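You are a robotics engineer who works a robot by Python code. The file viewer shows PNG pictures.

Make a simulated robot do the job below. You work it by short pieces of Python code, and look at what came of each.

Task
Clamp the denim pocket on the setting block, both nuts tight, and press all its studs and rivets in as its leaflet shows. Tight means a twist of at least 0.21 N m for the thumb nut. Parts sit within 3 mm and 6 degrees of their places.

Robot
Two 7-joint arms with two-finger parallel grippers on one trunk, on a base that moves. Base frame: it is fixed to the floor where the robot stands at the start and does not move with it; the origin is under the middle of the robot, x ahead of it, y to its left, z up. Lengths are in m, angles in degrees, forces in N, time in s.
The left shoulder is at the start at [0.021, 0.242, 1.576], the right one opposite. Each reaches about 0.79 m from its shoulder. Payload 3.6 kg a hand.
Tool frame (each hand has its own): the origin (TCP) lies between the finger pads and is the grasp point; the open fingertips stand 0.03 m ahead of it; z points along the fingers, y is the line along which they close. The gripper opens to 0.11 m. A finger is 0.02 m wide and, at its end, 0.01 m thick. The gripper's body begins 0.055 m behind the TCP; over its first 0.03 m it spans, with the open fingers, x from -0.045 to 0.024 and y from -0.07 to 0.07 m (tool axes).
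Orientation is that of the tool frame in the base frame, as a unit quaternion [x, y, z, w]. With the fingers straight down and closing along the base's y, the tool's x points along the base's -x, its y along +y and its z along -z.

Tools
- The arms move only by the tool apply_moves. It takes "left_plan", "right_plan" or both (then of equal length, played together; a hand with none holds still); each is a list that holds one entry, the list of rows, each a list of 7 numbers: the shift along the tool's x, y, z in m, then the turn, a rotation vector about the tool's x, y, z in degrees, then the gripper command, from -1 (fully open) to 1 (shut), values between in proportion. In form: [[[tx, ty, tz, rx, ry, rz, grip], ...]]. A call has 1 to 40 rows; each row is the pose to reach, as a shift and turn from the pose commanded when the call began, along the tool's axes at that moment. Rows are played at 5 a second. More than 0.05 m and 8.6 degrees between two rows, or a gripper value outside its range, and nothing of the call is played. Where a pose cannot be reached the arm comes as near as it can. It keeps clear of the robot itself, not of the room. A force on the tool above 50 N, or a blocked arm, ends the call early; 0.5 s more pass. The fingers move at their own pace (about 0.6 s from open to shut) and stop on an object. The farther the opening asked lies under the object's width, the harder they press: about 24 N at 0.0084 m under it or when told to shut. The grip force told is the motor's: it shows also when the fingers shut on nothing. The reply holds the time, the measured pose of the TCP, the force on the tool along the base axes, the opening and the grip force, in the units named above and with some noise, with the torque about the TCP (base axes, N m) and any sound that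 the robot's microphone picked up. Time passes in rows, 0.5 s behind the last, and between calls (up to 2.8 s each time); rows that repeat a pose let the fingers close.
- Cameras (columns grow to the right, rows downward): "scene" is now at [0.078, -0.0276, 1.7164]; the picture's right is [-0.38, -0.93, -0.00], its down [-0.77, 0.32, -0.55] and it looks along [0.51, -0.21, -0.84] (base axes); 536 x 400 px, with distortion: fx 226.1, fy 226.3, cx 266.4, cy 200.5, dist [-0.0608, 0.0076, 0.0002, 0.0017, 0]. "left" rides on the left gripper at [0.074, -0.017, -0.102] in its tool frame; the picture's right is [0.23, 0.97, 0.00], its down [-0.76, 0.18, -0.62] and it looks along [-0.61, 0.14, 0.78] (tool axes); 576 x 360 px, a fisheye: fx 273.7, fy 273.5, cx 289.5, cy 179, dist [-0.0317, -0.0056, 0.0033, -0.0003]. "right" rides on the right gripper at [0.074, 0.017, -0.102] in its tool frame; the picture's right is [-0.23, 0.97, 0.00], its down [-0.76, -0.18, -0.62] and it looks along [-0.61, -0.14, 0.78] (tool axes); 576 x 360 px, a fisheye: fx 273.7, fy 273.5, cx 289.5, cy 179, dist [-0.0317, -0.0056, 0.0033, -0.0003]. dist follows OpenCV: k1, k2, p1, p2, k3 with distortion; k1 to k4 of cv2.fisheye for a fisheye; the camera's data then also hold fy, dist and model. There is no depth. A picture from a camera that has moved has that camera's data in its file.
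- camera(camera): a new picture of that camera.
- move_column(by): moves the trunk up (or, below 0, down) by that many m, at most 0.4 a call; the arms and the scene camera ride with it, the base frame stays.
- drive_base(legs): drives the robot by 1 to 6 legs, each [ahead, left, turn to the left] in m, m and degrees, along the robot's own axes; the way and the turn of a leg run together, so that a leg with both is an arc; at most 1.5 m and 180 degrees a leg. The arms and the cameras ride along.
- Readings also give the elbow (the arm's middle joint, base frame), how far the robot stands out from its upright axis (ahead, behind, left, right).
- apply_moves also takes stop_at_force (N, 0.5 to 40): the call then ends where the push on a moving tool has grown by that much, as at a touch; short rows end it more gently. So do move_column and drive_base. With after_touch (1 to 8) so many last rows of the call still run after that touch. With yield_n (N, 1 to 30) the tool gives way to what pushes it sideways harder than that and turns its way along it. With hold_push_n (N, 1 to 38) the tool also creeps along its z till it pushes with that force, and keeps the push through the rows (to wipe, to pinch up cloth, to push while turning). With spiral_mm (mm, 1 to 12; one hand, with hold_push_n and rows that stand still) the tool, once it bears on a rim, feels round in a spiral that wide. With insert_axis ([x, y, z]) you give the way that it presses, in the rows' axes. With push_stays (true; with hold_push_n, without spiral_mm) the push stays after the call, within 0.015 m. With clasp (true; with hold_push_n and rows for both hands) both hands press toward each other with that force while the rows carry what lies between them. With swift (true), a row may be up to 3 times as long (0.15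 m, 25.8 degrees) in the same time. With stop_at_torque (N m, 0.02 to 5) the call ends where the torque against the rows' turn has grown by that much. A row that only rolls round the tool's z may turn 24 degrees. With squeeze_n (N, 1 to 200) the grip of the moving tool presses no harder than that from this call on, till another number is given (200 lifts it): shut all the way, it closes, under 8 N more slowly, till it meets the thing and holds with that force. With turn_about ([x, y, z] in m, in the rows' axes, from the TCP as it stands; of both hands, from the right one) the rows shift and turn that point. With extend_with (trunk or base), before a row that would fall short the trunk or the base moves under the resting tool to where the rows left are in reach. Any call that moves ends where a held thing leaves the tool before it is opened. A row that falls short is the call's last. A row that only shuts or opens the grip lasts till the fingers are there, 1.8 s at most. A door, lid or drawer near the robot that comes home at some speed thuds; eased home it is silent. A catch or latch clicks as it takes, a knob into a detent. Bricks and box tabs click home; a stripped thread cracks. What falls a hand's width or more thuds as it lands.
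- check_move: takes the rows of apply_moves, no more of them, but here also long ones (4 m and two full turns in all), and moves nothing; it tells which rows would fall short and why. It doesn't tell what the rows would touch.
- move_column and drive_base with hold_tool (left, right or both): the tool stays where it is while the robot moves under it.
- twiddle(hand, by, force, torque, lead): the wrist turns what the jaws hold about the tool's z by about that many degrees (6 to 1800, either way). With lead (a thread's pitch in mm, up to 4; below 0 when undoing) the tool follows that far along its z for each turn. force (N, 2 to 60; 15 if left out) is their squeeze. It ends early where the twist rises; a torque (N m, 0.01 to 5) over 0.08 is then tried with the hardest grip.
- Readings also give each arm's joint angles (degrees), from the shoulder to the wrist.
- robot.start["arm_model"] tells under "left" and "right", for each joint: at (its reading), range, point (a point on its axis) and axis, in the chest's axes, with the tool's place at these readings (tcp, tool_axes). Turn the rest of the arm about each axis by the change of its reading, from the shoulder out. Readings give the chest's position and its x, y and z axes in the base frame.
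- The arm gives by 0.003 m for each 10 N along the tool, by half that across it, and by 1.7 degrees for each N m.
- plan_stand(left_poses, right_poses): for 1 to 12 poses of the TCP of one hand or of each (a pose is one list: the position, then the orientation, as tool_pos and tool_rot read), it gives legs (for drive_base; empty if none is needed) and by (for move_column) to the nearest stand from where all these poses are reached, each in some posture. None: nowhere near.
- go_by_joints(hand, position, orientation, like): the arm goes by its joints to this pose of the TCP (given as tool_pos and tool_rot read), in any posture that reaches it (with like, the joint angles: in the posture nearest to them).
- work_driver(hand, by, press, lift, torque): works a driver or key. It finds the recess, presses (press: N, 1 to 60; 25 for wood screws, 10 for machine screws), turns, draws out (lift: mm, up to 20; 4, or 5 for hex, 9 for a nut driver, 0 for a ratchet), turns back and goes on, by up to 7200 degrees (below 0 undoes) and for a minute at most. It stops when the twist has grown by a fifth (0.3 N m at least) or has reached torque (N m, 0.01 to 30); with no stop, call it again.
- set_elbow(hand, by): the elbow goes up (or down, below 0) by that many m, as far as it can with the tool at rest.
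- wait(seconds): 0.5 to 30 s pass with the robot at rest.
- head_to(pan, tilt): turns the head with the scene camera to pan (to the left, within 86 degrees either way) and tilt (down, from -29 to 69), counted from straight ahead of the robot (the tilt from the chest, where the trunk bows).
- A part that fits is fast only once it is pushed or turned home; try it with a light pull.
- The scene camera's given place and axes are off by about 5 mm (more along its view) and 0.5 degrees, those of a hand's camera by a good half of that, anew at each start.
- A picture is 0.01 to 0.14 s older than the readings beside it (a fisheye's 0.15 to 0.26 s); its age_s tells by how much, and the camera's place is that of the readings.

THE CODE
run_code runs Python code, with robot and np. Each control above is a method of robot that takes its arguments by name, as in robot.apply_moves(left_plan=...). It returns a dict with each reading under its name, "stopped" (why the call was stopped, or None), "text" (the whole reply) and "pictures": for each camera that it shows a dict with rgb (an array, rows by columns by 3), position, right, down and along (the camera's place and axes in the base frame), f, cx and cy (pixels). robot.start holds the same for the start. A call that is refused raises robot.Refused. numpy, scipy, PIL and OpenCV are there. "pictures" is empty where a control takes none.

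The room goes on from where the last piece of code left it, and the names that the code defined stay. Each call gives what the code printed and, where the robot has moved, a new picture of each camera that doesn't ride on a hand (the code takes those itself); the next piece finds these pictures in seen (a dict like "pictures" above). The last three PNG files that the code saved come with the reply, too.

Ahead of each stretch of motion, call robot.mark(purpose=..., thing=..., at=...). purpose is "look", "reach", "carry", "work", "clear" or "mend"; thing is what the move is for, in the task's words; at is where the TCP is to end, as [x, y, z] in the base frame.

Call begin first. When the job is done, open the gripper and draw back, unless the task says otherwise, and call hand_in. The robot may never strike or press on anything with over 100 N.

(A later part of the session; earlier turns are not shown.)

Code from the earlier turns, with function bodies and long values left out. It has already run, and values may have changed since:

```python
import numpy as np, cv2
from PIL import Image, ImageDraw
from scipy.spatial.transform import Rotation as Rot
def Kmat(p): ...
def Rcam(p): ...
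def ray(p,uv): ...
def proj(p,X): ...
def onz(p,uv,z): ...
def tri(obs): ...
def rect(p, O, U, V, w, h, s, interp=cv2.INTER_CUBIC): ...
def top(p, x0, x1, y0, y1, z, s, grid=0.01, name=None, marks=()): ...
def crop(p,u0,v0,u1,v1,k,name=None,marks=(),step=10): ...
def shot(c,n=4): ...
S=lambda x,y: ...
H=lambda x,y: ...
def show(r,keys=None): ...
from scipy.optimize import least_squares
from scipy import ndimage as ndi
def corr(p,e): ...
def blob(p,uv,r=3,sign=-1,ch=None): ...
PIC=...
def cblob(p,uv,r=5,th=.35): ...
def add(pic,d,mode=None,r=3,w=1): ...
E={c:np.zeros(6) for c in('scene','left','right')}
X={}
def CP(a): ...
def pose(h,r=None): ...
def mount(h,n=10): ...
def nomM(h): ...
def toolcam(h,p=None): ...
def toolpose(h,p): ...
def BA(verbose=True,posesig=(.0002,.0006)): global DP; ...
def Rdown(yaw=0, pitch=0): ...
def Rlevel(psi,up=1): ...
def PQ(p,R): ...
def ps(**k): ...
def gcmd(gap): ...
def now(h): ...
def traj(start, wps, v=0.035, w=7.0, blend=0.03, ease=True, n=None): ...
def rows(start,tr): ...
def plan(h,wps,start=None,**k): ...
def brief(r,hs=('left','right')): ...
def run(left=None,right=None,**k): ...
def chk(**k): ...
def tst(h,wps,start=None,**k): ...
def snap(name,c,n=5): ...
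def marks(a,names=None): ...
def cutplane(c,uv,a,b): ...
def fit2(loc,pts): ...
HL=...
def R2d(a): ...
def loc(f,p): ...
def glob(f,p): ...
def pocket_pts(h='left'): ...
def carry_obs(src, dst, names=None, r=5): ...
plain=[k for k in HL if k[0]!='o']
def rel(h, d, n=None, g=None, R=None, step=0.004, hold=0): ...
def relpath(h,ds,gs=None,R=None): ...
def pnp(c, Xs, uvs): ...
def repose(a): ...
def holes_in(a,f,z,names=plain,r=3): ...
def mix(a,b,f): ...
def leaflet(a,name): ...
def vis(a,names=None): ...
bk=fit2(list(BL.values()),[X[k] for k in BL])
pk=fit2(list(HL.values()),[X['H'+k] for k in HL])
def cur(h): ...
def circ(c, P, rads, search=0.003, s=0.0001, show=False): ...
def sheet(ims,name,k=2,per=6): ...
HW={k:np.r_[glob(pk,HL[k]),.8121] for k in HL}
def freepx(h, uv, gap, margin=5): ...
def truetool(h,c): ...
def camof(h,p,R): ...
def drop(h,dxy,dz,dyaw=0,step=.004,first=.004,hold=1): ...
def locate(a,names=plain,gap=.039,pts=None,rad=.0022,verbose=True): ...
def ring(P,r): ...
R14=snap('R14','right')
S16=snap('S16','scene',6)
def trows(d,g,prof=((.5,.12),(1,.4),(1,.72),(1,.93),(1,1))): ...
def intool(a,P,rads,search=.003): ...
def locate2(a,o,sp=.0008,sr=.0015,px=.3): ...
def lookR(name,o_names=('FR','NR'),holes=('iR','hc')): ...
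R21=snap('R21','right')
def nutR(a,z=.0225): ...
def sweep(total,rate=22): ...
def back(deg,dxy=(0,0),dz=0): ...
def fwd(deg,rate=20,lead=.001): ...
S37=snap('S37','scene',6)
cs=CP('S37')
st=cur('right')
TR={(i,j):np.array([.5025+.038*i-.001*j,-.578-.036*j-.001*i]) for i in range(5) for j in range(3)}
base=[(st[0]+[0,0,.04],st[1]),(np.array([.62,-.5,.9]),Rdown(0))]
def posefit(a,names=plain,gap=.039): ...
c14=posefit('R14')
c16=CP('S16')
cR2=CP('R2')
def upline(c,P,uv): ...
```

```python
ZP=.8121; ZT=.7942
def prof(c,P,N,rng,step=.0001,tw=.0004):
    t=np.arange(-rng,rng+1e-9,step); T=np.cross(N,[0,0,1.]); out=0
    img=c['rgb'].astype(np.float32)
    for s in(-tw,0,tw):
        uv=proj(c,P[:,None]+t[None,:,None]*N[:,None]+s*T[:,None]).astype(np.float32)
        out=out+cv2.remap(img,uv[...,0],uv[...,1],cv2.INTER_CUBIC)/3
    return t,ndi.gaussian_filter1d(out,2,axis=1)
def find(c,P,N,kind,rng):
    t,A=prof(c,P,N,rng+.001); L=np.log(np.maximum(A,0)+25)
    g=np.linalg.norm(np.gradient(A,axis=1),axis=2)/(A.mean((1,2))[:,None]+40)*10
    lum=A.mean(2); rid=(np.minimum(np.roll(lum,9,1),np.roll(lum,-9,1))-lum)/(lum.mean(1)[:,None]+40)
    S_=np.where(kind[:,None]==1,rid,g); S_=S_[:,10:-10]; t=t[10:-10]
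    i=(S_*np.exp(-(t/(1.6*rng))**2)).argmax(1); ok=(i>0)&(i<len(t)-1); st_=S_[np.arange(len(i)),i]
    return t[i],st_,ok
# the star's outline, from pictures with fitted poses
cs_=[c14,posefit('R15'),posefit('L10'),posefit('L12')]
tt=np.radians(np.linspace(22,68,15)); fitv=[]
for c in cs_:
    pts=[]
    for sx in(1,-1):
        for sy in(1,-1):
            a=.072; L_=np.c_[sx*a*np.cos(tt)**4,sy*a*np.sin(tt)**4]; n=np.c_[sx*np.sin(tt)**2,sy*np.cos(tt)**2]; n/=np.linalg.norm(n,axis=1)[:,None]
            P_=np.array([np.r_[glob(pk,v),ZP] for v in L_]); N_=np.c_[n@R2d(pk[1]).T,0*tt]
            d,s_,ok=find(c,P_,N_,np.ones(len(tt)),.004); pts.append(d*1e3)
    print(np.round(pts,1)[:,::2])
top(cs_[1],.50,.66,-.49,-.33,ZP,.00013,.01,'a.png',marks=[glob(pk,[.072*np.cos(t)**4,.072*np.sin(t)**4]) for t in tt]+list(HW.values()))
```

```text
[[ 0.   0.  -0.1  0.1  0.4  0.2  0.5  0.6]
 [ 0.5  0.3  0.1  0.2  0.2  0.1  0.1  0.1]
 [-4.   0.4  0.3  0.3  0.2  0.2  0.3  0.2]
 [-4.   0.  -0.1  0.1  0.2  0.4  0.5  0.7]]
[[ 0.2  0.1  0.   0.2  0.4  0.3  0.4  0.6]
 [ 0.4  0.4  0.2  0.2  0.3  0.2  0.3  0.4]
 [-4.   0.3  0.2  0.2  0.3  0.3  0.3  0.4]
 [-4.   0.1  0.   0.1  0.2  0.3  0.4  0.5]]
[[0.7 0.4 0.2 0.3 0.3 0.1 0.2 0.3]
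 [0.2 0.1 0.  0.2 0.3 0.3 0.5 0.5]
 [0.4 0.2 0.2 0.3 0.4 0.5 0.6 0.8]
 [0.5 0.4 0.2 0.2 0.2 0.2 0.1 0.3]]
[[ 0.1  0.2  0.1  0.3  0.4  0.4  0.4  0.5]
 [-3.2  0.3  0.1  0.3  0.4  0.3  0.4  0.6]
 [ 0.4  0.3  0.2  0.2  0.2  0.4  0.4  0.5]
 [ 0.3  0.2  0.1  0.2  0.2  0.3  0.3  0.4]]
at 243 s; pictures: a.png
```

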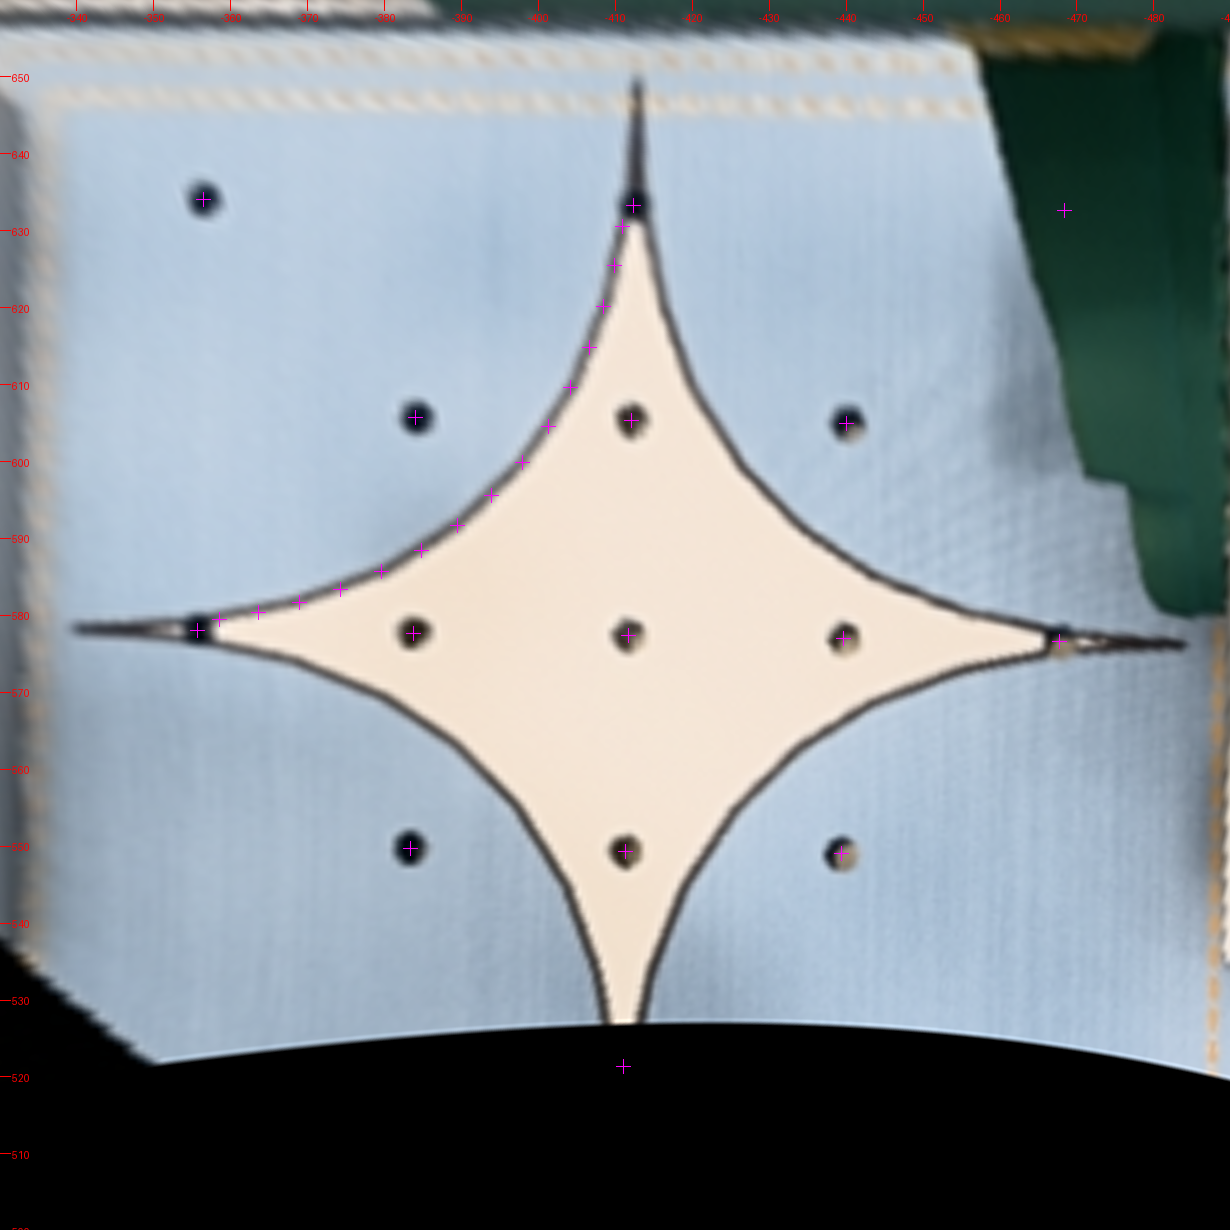

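```python
KIND={'red':dict(R=.008,h=.007,H=.0115,r=.0045),'blk':dict(R=.007,h=.007,H=.0135,r=.003),'con':dict(R=.007,h=.007,H=.0178,r=.0012),'pyr':dict(R=.0065,h=.007,H=.0138,r=.0005),'riv':dict(R=.00625,h=.007,H=.0095,r=.0025)}
TRAY={(0,0):'con',(0,1):'riv',(0,2):'con',(1,0):'pyr',(1,1):'pyr',(1,2):'pyr',(2,0):'blk',(2,1):'con',(2,2):'blk',(3,0):'blk',(3,1):'con',(3,2):'pyr',(4,0):'riv',(4,1):'blk',(4,2):'red'}
tk=(np.array([.5787,-.6165]),-1.05)
def TP(k): return np.r_[glob(tk,[.038*(k[0]-2),-.036*(k[1]-1)]),ZT]
INTRAY=dict(TRAY); SET={}
def shape(kind,yaw=0):
    K=KIND[kind]
    if kind=='pyr': u=np.array([[1,1],[1,-1],[-1,1],[-1,-1.]])
    else: a=np.linspace(0,2*np.pi,24,endpoint=False); u=np.c_[np.cos(a),np.sin(a)]
    u=u@R2d(yaw).T; lv=[(K['R'],0),(K['R'],K['h']),(K['r'],K['H'])]
    if kind=='blk': lv.append((K['R']*.77,K['h']+.0043))
    return np.concatenate([np.c_[u*r,np.full(len(u),z)] for r,z in lv])
def basearc(kind,P,campos,yaw,n=9):
    K=KIND[kind]; v=(campos-P)[:2]
    if kind=='pyr':
        Ps=[];Ns=[]
        for a in range(4):
            nn=R2d(yaw+90*a)@[1,0]; tt_=R2d(yaw+90*a)@[0,1]
            if (v-nn*K['R'])@nn>.012:
                for s in np.linspace(-.0045,.0045,5): Ps.append(np.r_[P[:2]+nn*K['R']+tt_*s,P[2]]); Ns.append(np.r_[nn,0])
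        return Ps,Ns
    if np.linalg.norm(v)<.02: return [],[]
    a0=np.arctan2(v[1],v[0]); lim=np.arccos(K['R']/np.linalg.norm(v))*.92; a=a0+np.linspace(-lim,lim,n); N=np.c_[np.cos(a),np.sin(a),0*a]
    return list(P+K['R']*N),list(N)
def hull(c,Pq): return cv2.convexHull(proj(c,np.array(Pq)).astype(np.float32))
def handhulls(h,gap,held=None):
    tc=corr(toolcam(h),E[h]); out=[]
    for sgn in(-1,1):
        for z0,z1,t in((.0,.0318,.0105),(-.06,.004,.016)):
            out.append(hull(tc,[[x,sgn*(gap/2+y),z] for x in(-.0105,.0105) for y in(-.0005,t) for z in(z0,z1)]))
    out.append(hull(tc,[[x,y,z] for x in(-.045,.024) for y in np.linspace(-.075,.075,7) for z in(-.053,-.09)]))
    if held is not None: out.append(hull(tc,shape(held[0])*[1,1,-1]+held[1]))
    return out
def features(c,where):
    F=[]; occ=[]   # (P,N,kind,owner)
    def circle(P,r,own):
        for a in np.linspace(0,2*np.pi,8,endpoint=False): n=np.array([np.cos(a),np.sin(a),0]); F.append((P+r*n,n,0,own))
    def line(f,a,b,z,kind,step=.006):
        a=np.array(a);b=np.array(b); L=np.linalg.norm(b-a); d=(b-a)/L; n=np.r_[R2d(f[1])@[-d[1],d[0]],0]
        for s in np.arange(0,L+1e-9,step): F.append((np.r_[glob(f,a+d*s),z],n,kind,None))
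    if where=='pocket':
        tt=np.radians(np.linspace(25,65,14))
        for sx in(1,-1):
            for sy in(1,-1):
                for t in tt:
                    n=np.array([sx*np.sin(t)**2,sy*np.cos(t)**2]); n/=np.linalg.norm(n)
                    F.append((np.r_[glob(pk,np.array([sx*.072*np.cos(t)**4,sy*.072*np.sin(t)**4])+.00028*n),ZP],np.r_[R2d(pk[1])@n,0],1,None))
        for u in([1,0],[-1,0],[0,1],[0,-1]): line(pk,np.array(u)*.0645,np.array(u)*.0695,ZP,1,.0025)
        for k in HL:
            if k in SET:
                for P,N in zip(*basearc(SET[k],HW[k],c['position'],pk[1])): F.append((P,N,0,k))
                occ.append((k,hull(c,shape(SET[k],pk[1])+HW[k])))
            elif k[0]!='o': circle(HW[k],.0021,None)
        for s in(1,-1):
            occ.append((s,hull(c,[np.r_[glob(bk,[x,s*y]),z] for x in(-.056,0,.056) for y in(.077,.119) for z in(ZP,.8212)])))
    else:
        for k in TRAY:
            if k in INTRAY:
                for P,N in zip(*basearc(TRAY[k],TP(k),c['position'],tk[1])): F.append((P,N,0,k))
                occ.append((k,hull(c,shape(TRAY[k],tk[1])+TP(k))))
            elif k!=TAKEN[0]: circle(TP(k),TRH[0],None)
        w,l=TRD
        line(tk,[-l+.005,-w],[l-.005,-w],ZT,0,.012); line(tk,[-l+.005,w],[l-.005,w],ZT,0,.012); line(tk,[-l,-w+.005],[-l,w-.005],ZT,0,.008); line(tk,[l,-w+.005],[l,w-.005],ZT,0,.008)
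    return F,occ
TAKEN=[None]; TRH=[.0023]; TRD=[.055,.1]
def track(pic,p0,R0,where,gap,held=None,h='right',sp=.002,sr=.002,name=None,quiet=False,rngs=(.003,.0015,.0008,.0008)):
    p,R=p0,R0; hh=handhulls(h,gap,held); x=np.zeros(6)
    for rng in rngs:
        c=camof(h,p,R); c['rgb']=pic['rgb']; F,occ=features(c,where)
        uv=proj(c,np.array([f[0] for f in F])); keep=[]; m=2.5+rng*1200
        for i,(f,u) in enumerate(zip(F,uv)):
            if not(6<u[0]<570 and 5<u[1]<352) or np.hypot(u[0]-289.5,u[1]-179)>250: continue
            u=(float(u[0]),float(u[1]))
            if any(cv2.pointPolygonTest(H_,u,True)>-m for H_ in hh) or any(o!=f[3] and cv2.pointPolygonTest(H_,u,True)>-m for o,H_ in occ): continue
            keep.append(i)
        P=np.array([F[i][0] for i in keep]); N=np.array([F[i][1] for i in keep]); K=np.array([F[i][2] for i in keep])
        d,s_,ok=find(c,P,N,K,rng); ok&=s_>np.where(K==1,.06,.12)
        P,N,K,d=P[ok],N[ok],K[ok],d[ok]; U=proj(c,P+d[:,None]*N); Dc=ray(c,U)@Rcam(c)
        def f(x):
            cq=camof(h,p0+x[:3],Rot.from_rotvec(x[3:])*R0); D=Dc@Rcam(cq).T; Q=cq['position']+D*((P[:,2]-cq['position'][2])/D[:,2])[:,None]
            return np.r_[x[:3]/sp,x[3:]/sr,((Q-P)*N).sum(1)/np.where(K==1,.0003,.00045)]
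        s=least_squares(f,x,x_scale=.001,loss='cauchy' if rng<.002 else 'soft_l1',f_scale=1.2); x=s.x; p=p0+x[:3]; R=Rot.from_rotvec(x[3:])*R0
    sd=np.sqrt(np.diag(np.linalg.inv(s.jac.T@s.jac)))
    c=camof(h,p,R); c['rgb']=pic['rgb']
    if not quiet: print(' track',where,len(P),'d',(x[:3]*1e3).round(1),np.degrees(x[3:]).round(2),'sd',(sd[:3]*1e3).round(2),'med res',round(np.median(np.abs(s.fun[6:]))*.4,2))
    if name:
        im=crop(pic,130,0,450,225,5,step=20); dr=ImageDraw.Draw(im)
        for a,b in zip((proj(c,P)-[130,0]+.5)*5,(U-[130,0]+.5)*5): dr.ellipse([a[0]-2,a[1]-2,a[0]+2,a[1]+2],fill=(255,0,255)); dr.line([tuple(a),tuple(b)],fill=(255,255,0),width=2)
        im.save(name)
    return p,R,c
for a,w in(('R15','pocket'),('R14','pocket'),('R14','tray'),('R2','tray'),('R23','pocket')):
    p0,R0=toolpose('right',PIC[a][1]); p,R,c=track(PIC[a][1],p0,R0,w,.06 if a=='R2' else .04,name={'R2':'a.png','R15':'b.png'}.get(a)); print(a,w,(p*1e3).round(1))
```

```text
track pocket 135 d [-1.8  1.9  0.3] [-0.   -0.07  0.38] sd [0.2  0.14 0.32] med res 0.09
R15 pocket [ 588.1 -509.6  844.6]
 track pocket 140 d [-1.3 -0.2  1.4] [-0.03 -0.01  0.62] sd [0.2  0.15 0.37] med res 0.09
R14 pocket [ 586.1 -509.2  872.5]
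 track tray 138 d [-1.8 -0.6  0.1] [-0.29  0.11  0.33] sd [0.32 0.19 0.48] med res 0.1
R14 tray [ 585.6 -509.7  871.1]
 track tray 94 d [ 0.1 -0.1 -1.5] [ 0.01 -0.01 -0.04] sd [0.26 0.33 0.46] med res 0.09
R2 tray [ 489.  -650.2  948.9]
 track pocket 9 d [ 1.  -0.  -1.3] [-0.01  0.    0.  ] sd [0.22 1.49 1.83] med res 0.14
R23 pocket [ 587.4 -508.1  858.2]
at 243 s; pictures: b.png, a.png
```

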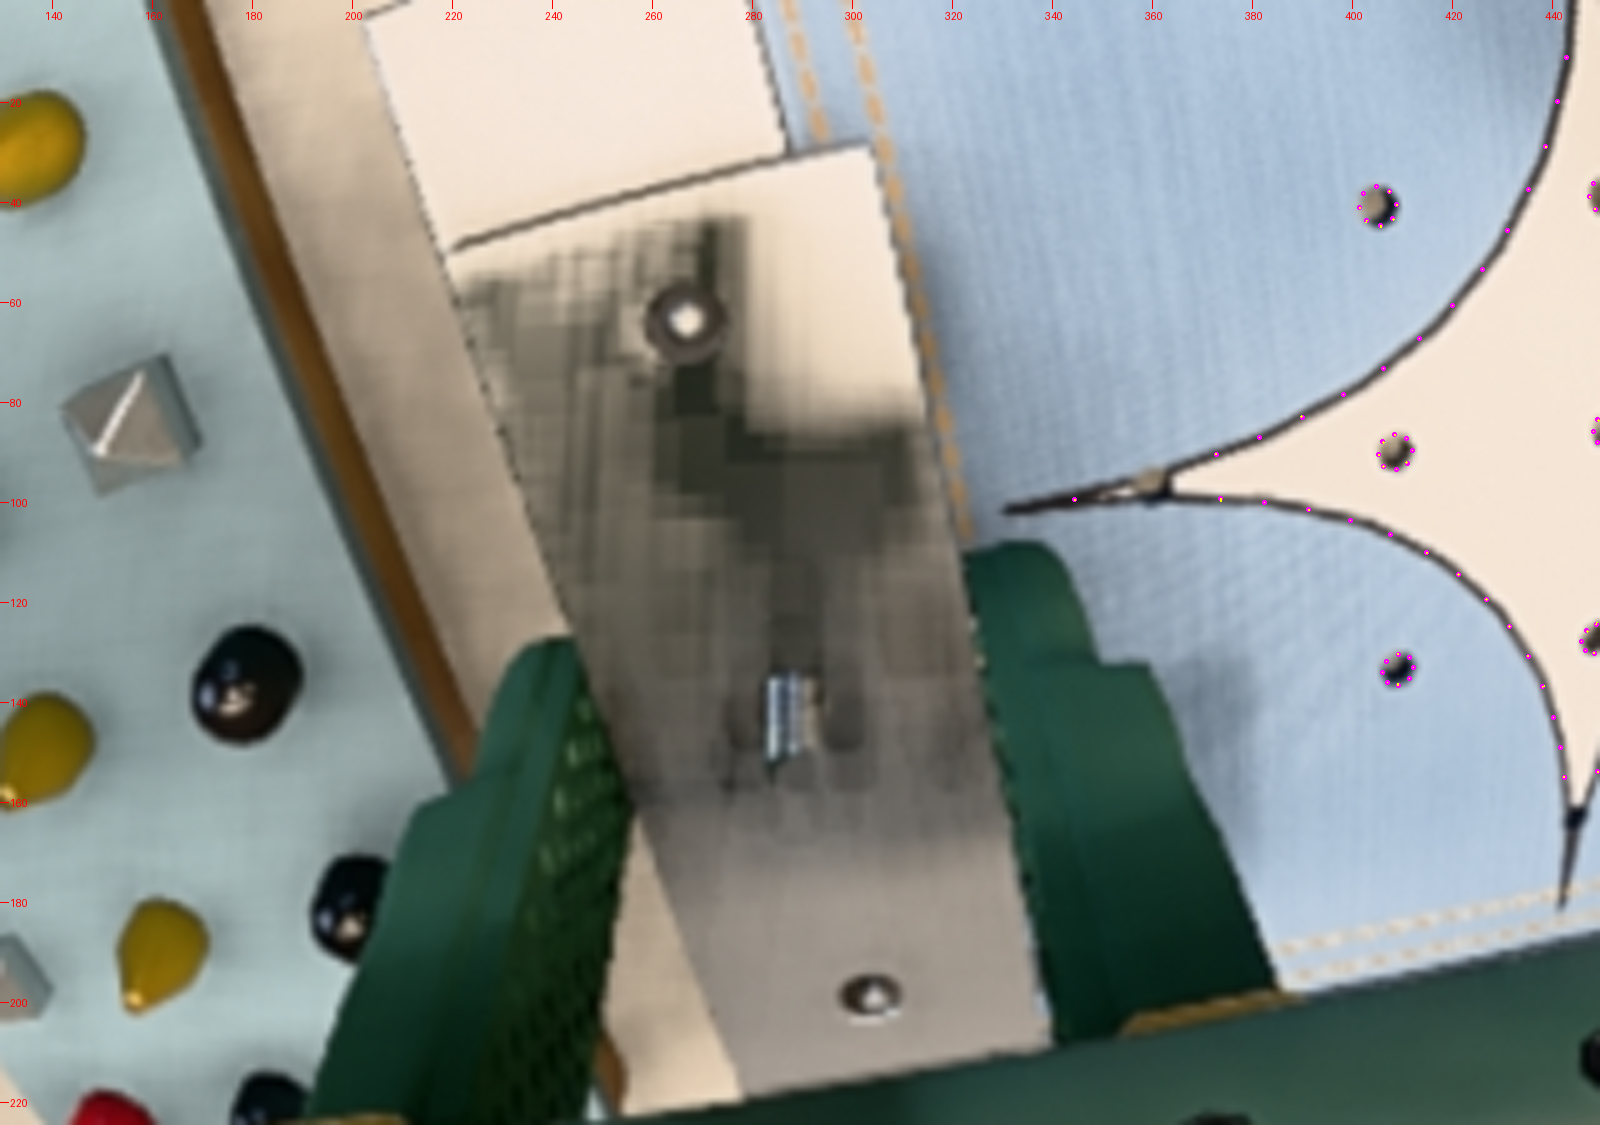

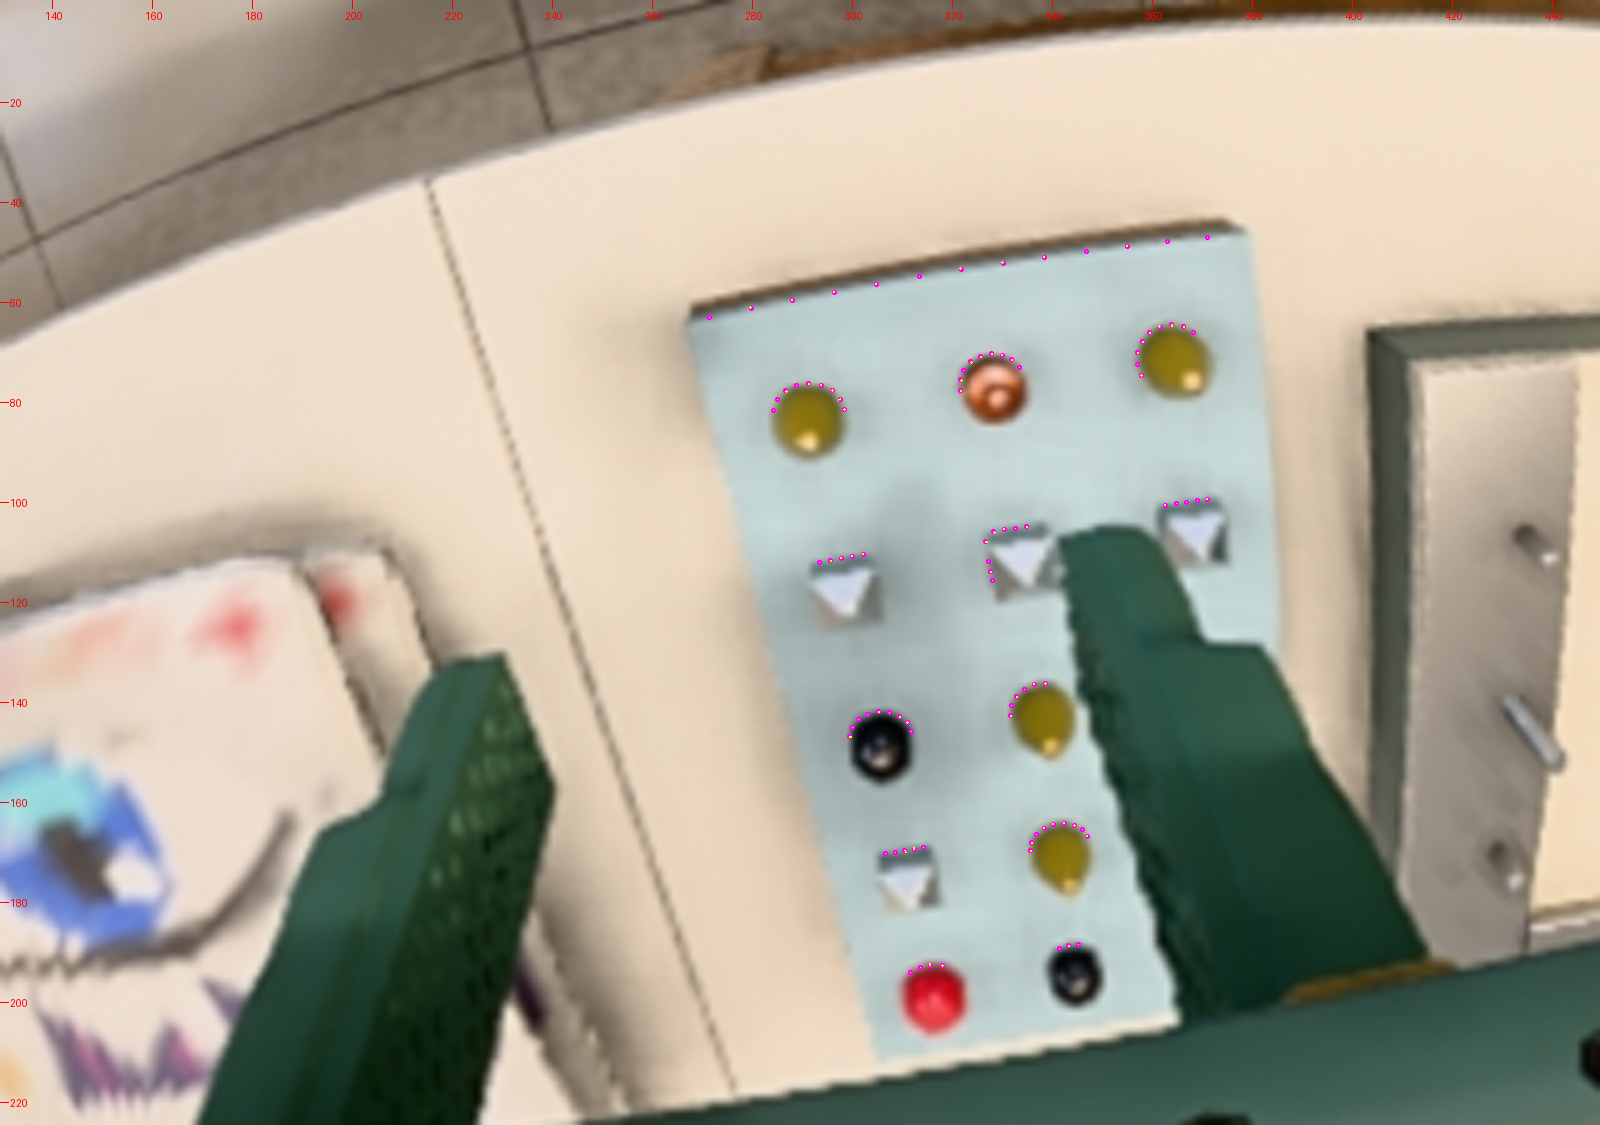

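```python
pk=(pk[0],-1.0); HW={k:np.r_[glob(pk,HL[k]),ZP] for k in HL}; ZT=.795
RS=Rdown(-1.0)
st=cur('right'); go=gcmd(.038); T=TP((4,2))
robot.mark(purpose='clear',thing='left thumb nut',at=list(st[0]+[0,0,.035]))
tr=[(st[0],st[1],go)]*2+traj((st[0],st[1],go),[(st[0]+[0,0,.038],st[1],go),(np.r_[T[:2],.89],RS,gcmd(.026))],v=.04,blend=.03)
pr=rows(st,tr); chk(right=pr); r=run(right=pr)
robot.mark(purpose='reach',thing='red stud',at=list(T+[0,0,.033]))
r=robot.move_column(by=.17,hold_tool='both'); show(r)
```

```text
every row is in reach
t 246.2 stopped: None
  right [ 649.2 -654.8  888.9] rot [ 0.19 -0.16 -1.6 ] F [0.8, 0.3, -1.1] T [0.0, 0.02, -0.01] gap 0.0266 0.1 J [152.6, 64.3, -118.1, 116.7, 144.0, -110.0, 85.2] el [0.4356, -0.8507, 1.0657]
  > right joints allow a turn about the tool's z of: [90.0, -290.0]
clock: 249.5
left_tool_pos: [0.5882, -0.0901, 0.9308]
left_tool_rot: [0.0, 1.0, 0.002, 0.0]
left_contact_force: [-0.2, -0.3, 0.3]
left_ft_torque: [-0.02, 0.04, 0.0]
left_finger_gap: 0.0525
left_finger_force: 0.0
left_joint angles: [115.4, 55.0, -114.3, 119.3, 118.3, -90.2, 89.1]
left_elbow: [0.4315, 0.1433, 1.192]
right_tool_pos: [0.6503, -0.6534, 0.8901]
right_tool_rot: [0.014, 1.0, 0.001, 0.002]
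right_contact_force: [-0.4, -0.6, -0.2]
right_ft_torque: [0.01, 0.01, -0.01]
right_finger_gap: 0.0266
right_finger_force: 0.1
right_joint angles: [112.6, 54.4, -119.9, 100.9, 116.9, -81.8, 68.8]
right_elbow: [0.4307, -0.8213, 1.1795]
trunk travel left (down, up): [-0.268, 0.495]
robot x, y, heading: [0.1482, -0.3433, -0.2]
stands out: [0.556, 0.309, 0.554, 0.557]
chest position: [0.2156, -0.3391, 1.1545]
chest axes: [[0.9838, -0.0024, -0.1793], [0.0024, 1.0, 0.0], [0.1793, -0.0004, 0.9838]]
head pan, tilt: [-22.2, 56.7]
at 249 s; pictures: scene
```

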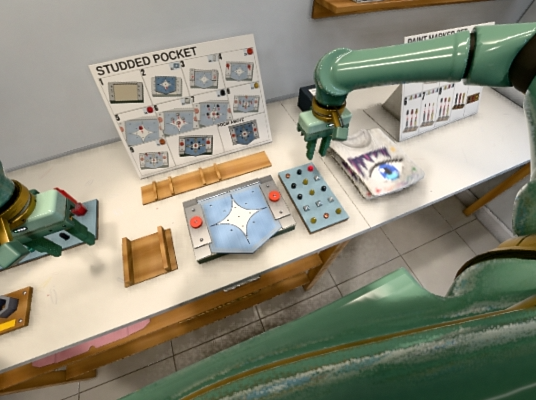

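```python
N=[40]
def look(where,gap,held=None,name=None,**k):
    N[0]+=1; pic=snap('R%d'%N[0],'right',4); p0,R0=cur('right')
    p,R,c=track(pic,p0,R0,where,gap,held,name=name,**k); return p,R,c,p0,R0
p,R,c,p0,R0=look('tray',.0266,name='a.png'); print(p,R.inv().apply(T-p),(R*Rdown().inv()).as_euler('xyz',degrees=True))
S40=snap('S40','scene',6)
for k,(a,b) in {'near':((.5,-.58),(.5,-.65))}.items():
    pts=[(np.r_[TP(kk)[:2],z],RS) for kk in[(0,0),(0,2),(1,0)] for z in(.87,.828,.87)]+[(np.r_[HW[kk][:2],z],RS) for kk in('oN','oL','rL','oF') for z in(.88,.845,.88)]
    print(robot.check_move(right_plan=[rows((p0,R0),[(pp_,RR,0) for pp_,RR in pts])])['text'][:260])
```

```text
track tray 65 d [-2.6 -1.5 -0.5] [-0.02 -0.03  0.03] sd [0.25 0.22 0.45] med res 0.1
[ 0.64738497 -0.65537747  0.88877519] [-0.00626367  0.00147387  0.09380153] [ 0.12300184 -0.20454149 -1.59594389]
every row is in reach
at 249 s; pictures: scene, a.png
```

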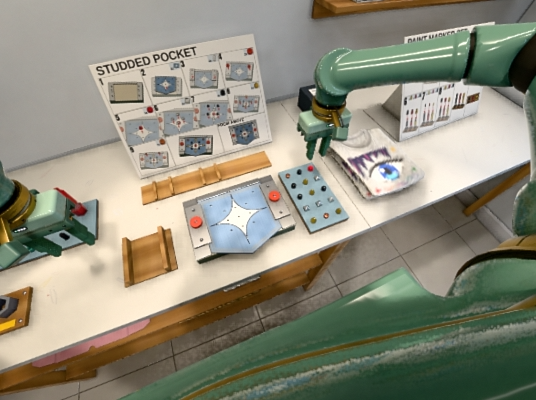

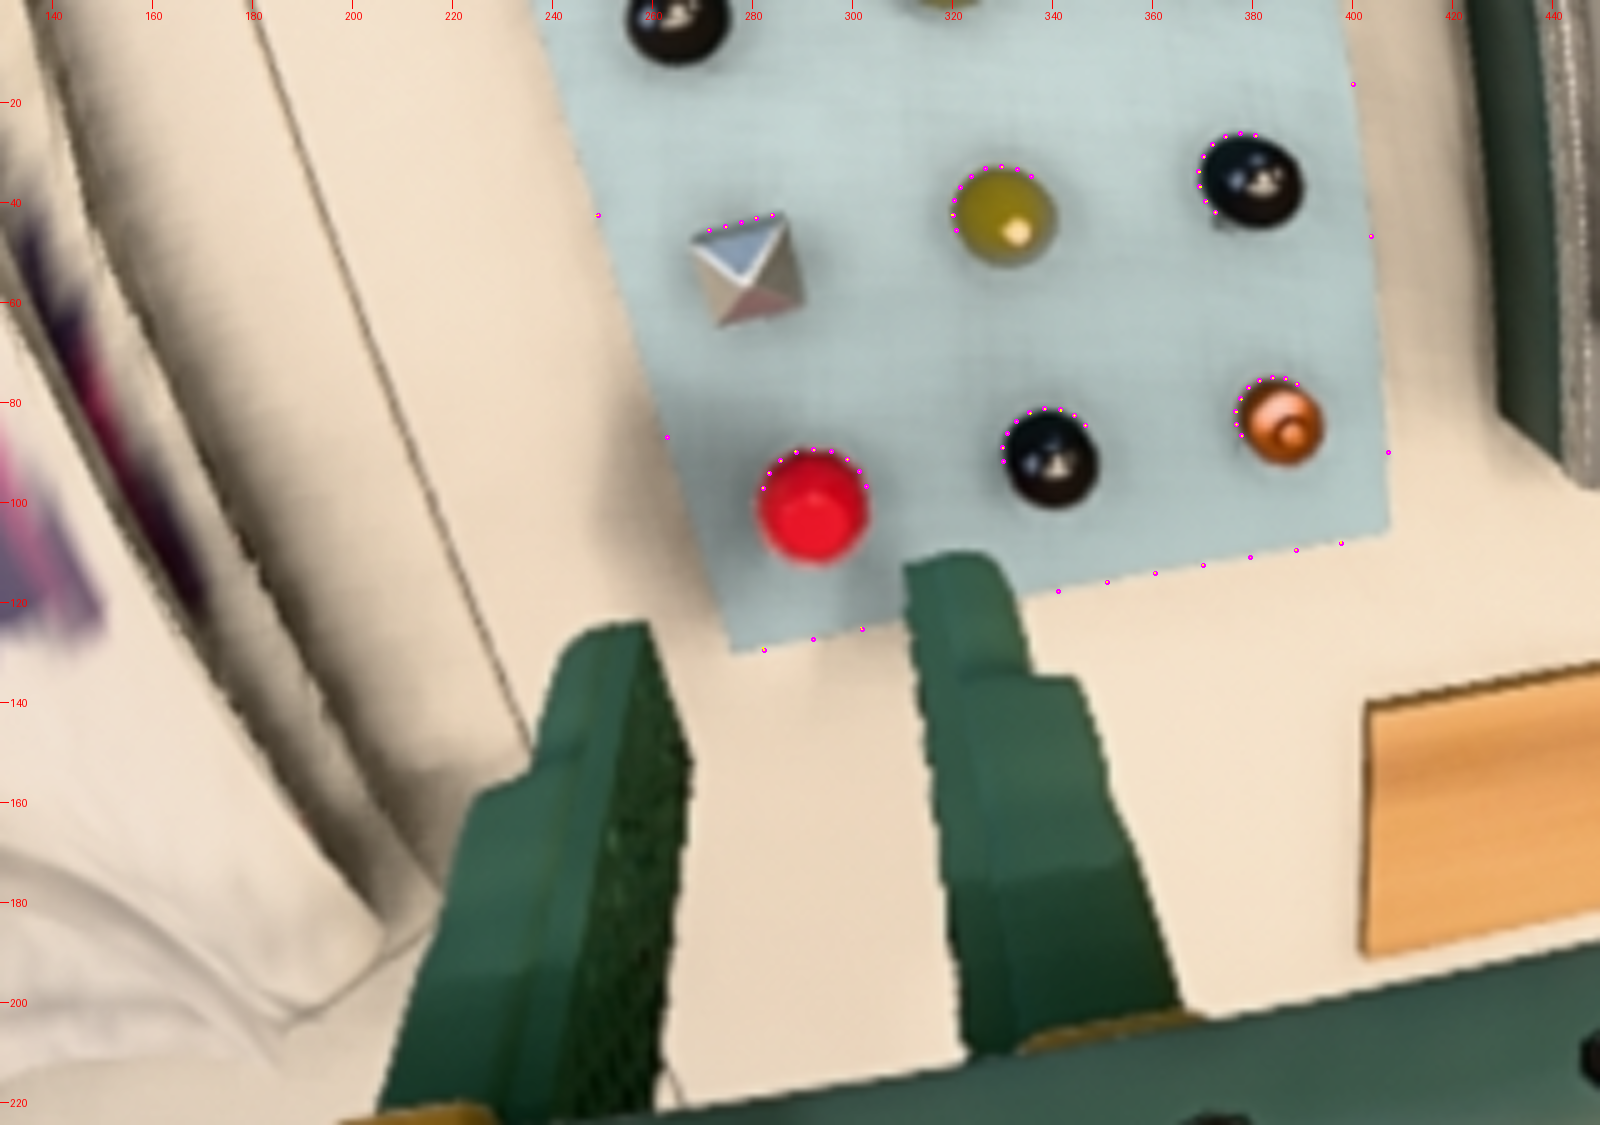

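```python
ZB=.0328
def settle(pr,n=1): return pr+[pr[-1]]*n
pr=plan('right',[(T+[0,0,ZB+.022],RS,gcmd(.024)),(T+[0,0,ZB+.003],),(T+[0,0,ZB],)],start=(p,R),v=.02,blend=.012)
r=run(right=settle(pr))
p,R,c,p0,R0=look('tray',.024,name='a.png'); print(p,R.inv().apply(T-p),(R*Rdown().inv()).as_euler('xyz',degrees=True))
```

```text
t 250.9 stopped: None
  right [ 655.8 -653.3  829.3] rot [ 0.02 -0.1  -1.1 ] F [-0.2, 0.6, -0.6] T [0.02, 0.01, -0.04] gap 0.024 0.1 J [103.6, 51.2, -119.4, 95.3, 110.4, -74.2, 65.3] el [0.4504, -0.8083, 1.1484]
  > right joints allow a turn about the tool's z of: [110.0, -240.0]
 track tray 64 d [-1.3 -1.3 -0.5] [-0.01 -0.04  0.03] sd [0.16 0.13 0.3 ] med res 0.09
[ 0.65458506 -0.65385407  0.8281222 ] [ 5.74339032e-04 -7.68067864e-05  3.31218370e-02] [ 0.0590954  -0.03027916 -1.03499361]
at 251 s; pictures: scene, a.png
```

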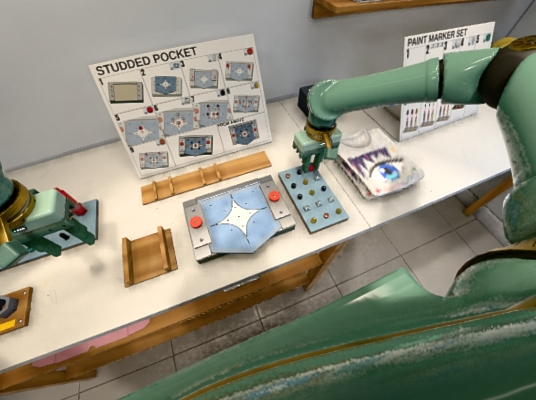

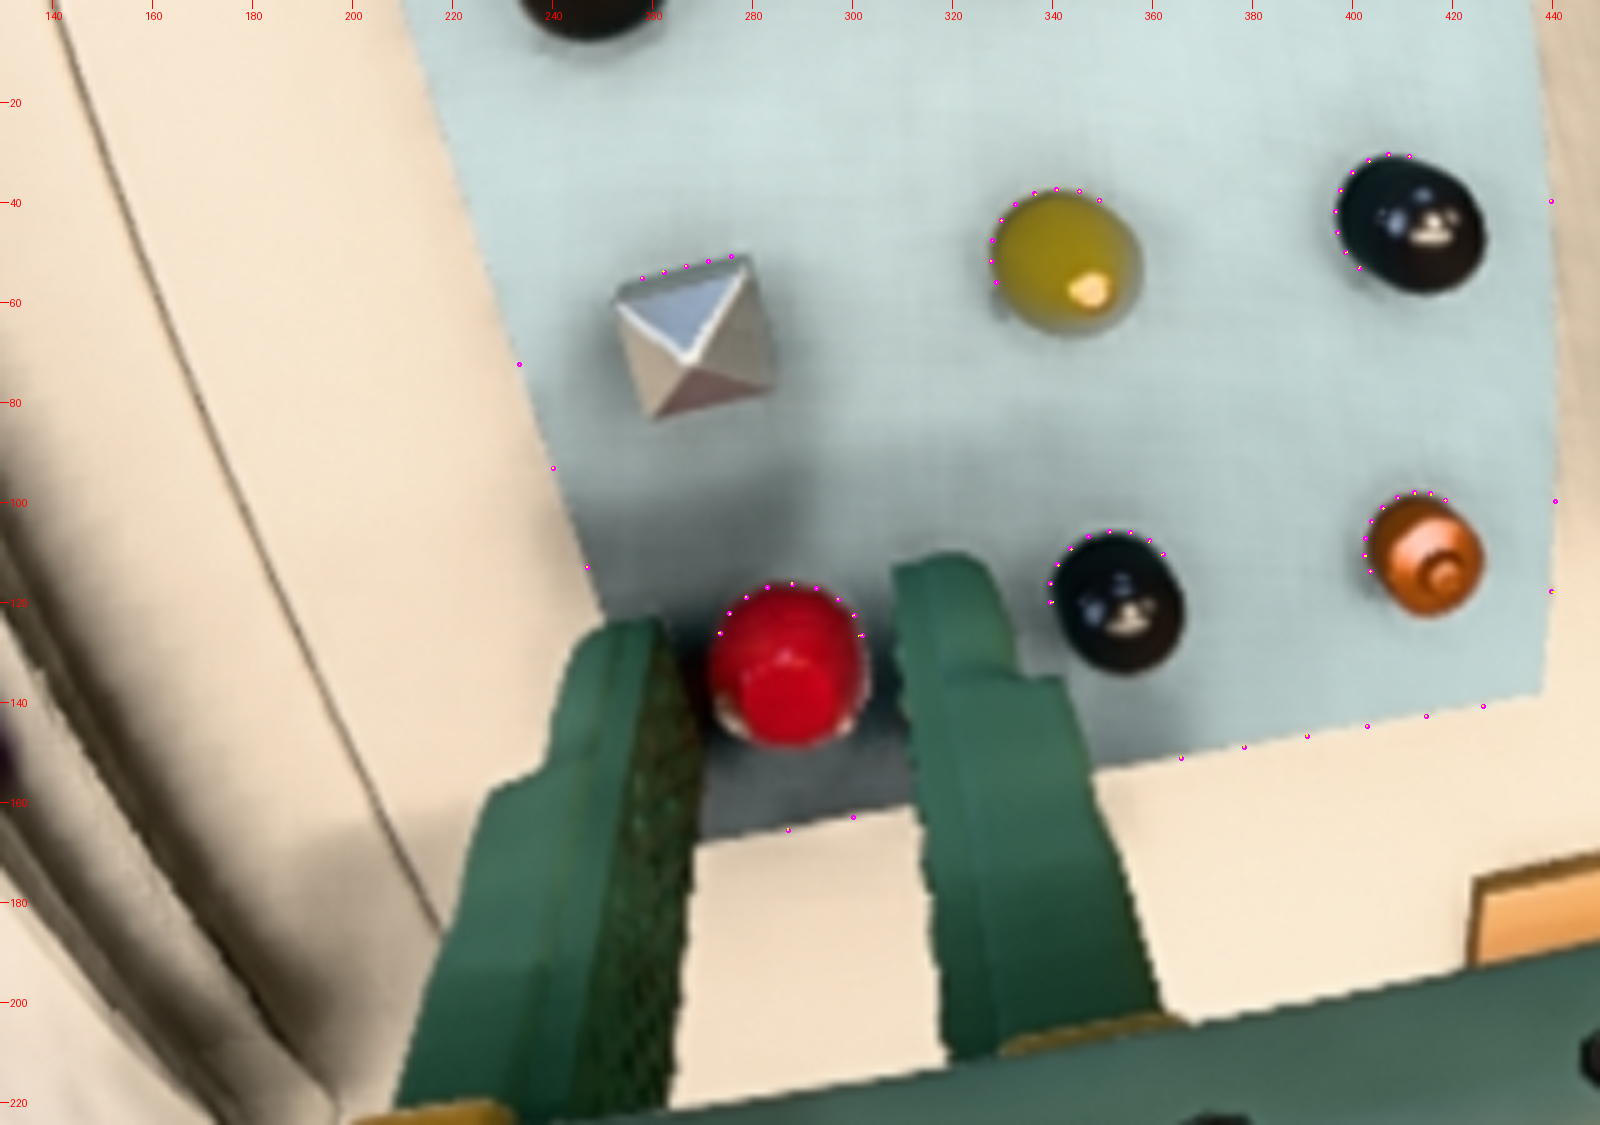

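```python
def inhand(pic,kind,q,quiet=False,name=None):
    # centre of the head's foot in the tool frame, from its near edge
    tc=corr(toolcam('right',pic),E['right']); q=np.array(q,float); R_=KIND[kind]['R']
    for rng in(.002,.001,.0007):
        if kind=='pyr': s=np.linspace(-.004,.004,9); P=q+np.c_[R_+0*s,s,0*s]; Nn=np.tile([1.,0,0],(9,1))
        else: a=np.radians(np.linspace(-42,50,13)); Nn=np.c_[np.cos(a),np.sin(a),0*a]; P=q+R_*Nn
        d,s_,ok=find(tc,P,Nn,np.zeros(len(P)),rng)
        if ok.sum()<4: print('  inhand: few edges'); break
        s=least_squares(lambda x:np.r_[(Nn[ok,:2]@x-d[ok])/.00015,(q[1]+x[1]+.0002)/.0003],[0,0],x_scale=.001,loss='soft_l1'); q[:2]+=s.x
    if not quiet: print(' in hand',(q*1e3).round(2),'n',ok.sum(),'edge',np.median(s_).round(2),'res',np.abs(s.fun[:-1]*.15).mean().round(2))
    if name: crop(pic,250,95,325,165,12,name,marks=list(proj(tc,P))+[proj(tc,q)])
    return q
r=run(right=[[0,0,0,0,0,0,1]]*2)
p,R,c,p0,R0=look('tray',.0155); q=R.inv().apply(T-p); print(q*1e3); q=inhand(c,'red',q,name='a.png')
```

```text
t 251.7 stopped: None
  right [ 656.5 -653.3  829.5] rot [ 0.13 -0.02 -1.1 ] F [-0.5, 0.2, 0.6] T [0.0, 0.03, 0.0] gap 0.0156 24.2 J [103.7, 51.1, -119.4, 95.2, 110.6, -74.3, 65.2] el [0.4504, -0.8083, 1.1484]
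  > right joints allow a turn about the tool's z of: [110.0, -240.0]
 track tray 61 d [-2.1 -0.9 -0.6] [ 0.03 -0.07 -0.02] sd [0.18 0.14 0.32] med res 0.11
[ 0.37538142 -0.53917804 33.28386221]
 in hand [-0.1  -0.21 33.28] n 13 edge 0.75 res 0.07
at 252 s; pictures: scene, a.png
```

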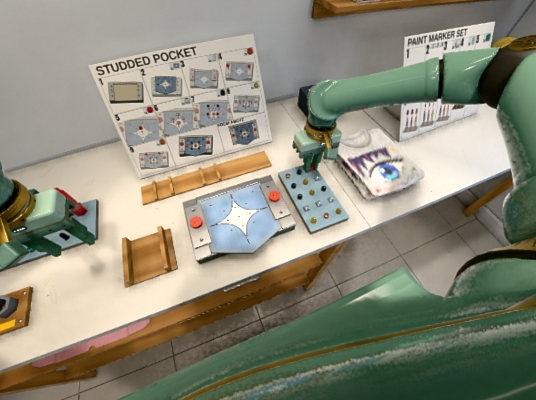

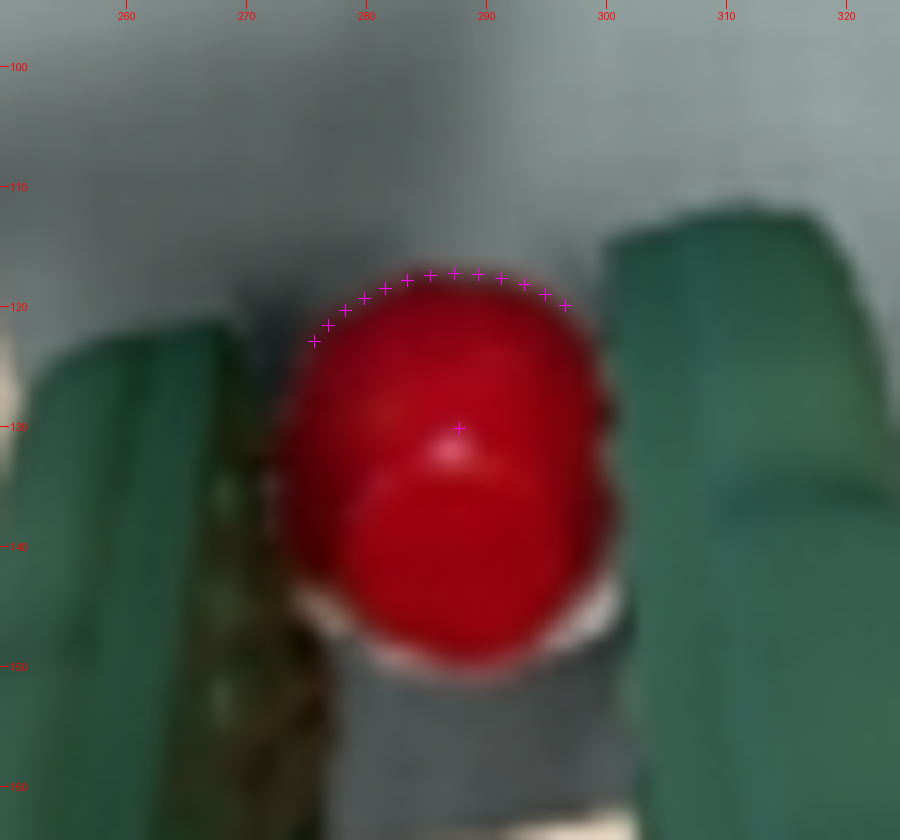

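```python
def carry(p,R,q,hole,hov,zc=.888):
    tgt=HW[hole]+[0,0,hov]-RS.apply(q); d=(tgt-p)[:2]; u=d/np.linalg.norm(d)
    st=(p,R,1.); up=(p+[0,0,.016],R,1.)
    tr=traj(st,[up],n=2,ease=False)
    tr+=traj(up,[(np.r_[p[:2]+u*.012,zc-.012],RS,1.),(np.r_[p[:2]+u*.04,zc],RS,1.),(np.r_[tgt[:2]-u*.018,zc-.004],RS,1.),(tgt+[0,0,.008],RS,1.),(tgt,RS,1.)],v=.036,blend=.02)
    return rows(st,tr),tgt
INTRAY.pop((4,2))
pr,tgt=carry(p,R,q,'hc',.014); print(len(pr)); chk(right=pr)
robot.mark(purpose='carry',thing='red stud',at=list(HW['hc']+[0,0,q[2]]))
r=run(right=settle(pr))
p,R,c,p0,R0=look('pocket',.0156,('red',q),name='b.png'); q=inhand(c,'red',q,name='a.png'); e=HW['hc']-(p+R.apply(q)); print('err',e*1e3)
L41=snap('L41','left'); crop(L41,0,20,110,130,12,'c.png',marks=[proj(CP('L41'),p+R.apply(q+[0,0,z])) for z in(0,.005,.01,.014)])
```

```text
12
every row is in reach
t 254.5 stopped: None
  right [ 579.3 -411.7  860.5] rot [ 0.11 -0.03 -1.02] F [0.4, -0.4, -0.1] T [0.01, -0.03, 0.03] gap 0.0156 24.1 J [108.2, 20.5, -118.6, 108.8, 109.8, -74.4, 108.4] el [0.5326, -0.668, 1.1807]
  > right joints allow a turn about the tool's z of: [80.0, -290.0]
 track pocket 99 d [-1.4 -0.8  3.8] [ 0.01 -0.    0.02] sd [0.14 0.11 0.28] med res 0.1
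 in hand [-0.22 -0.23 33.28] n 13 edge 0.93 res 0.13
err [  0.25084172   1.07453924 -18.29873754]
at 254 s; pictures: scene, b.png, a.png, c.png
```

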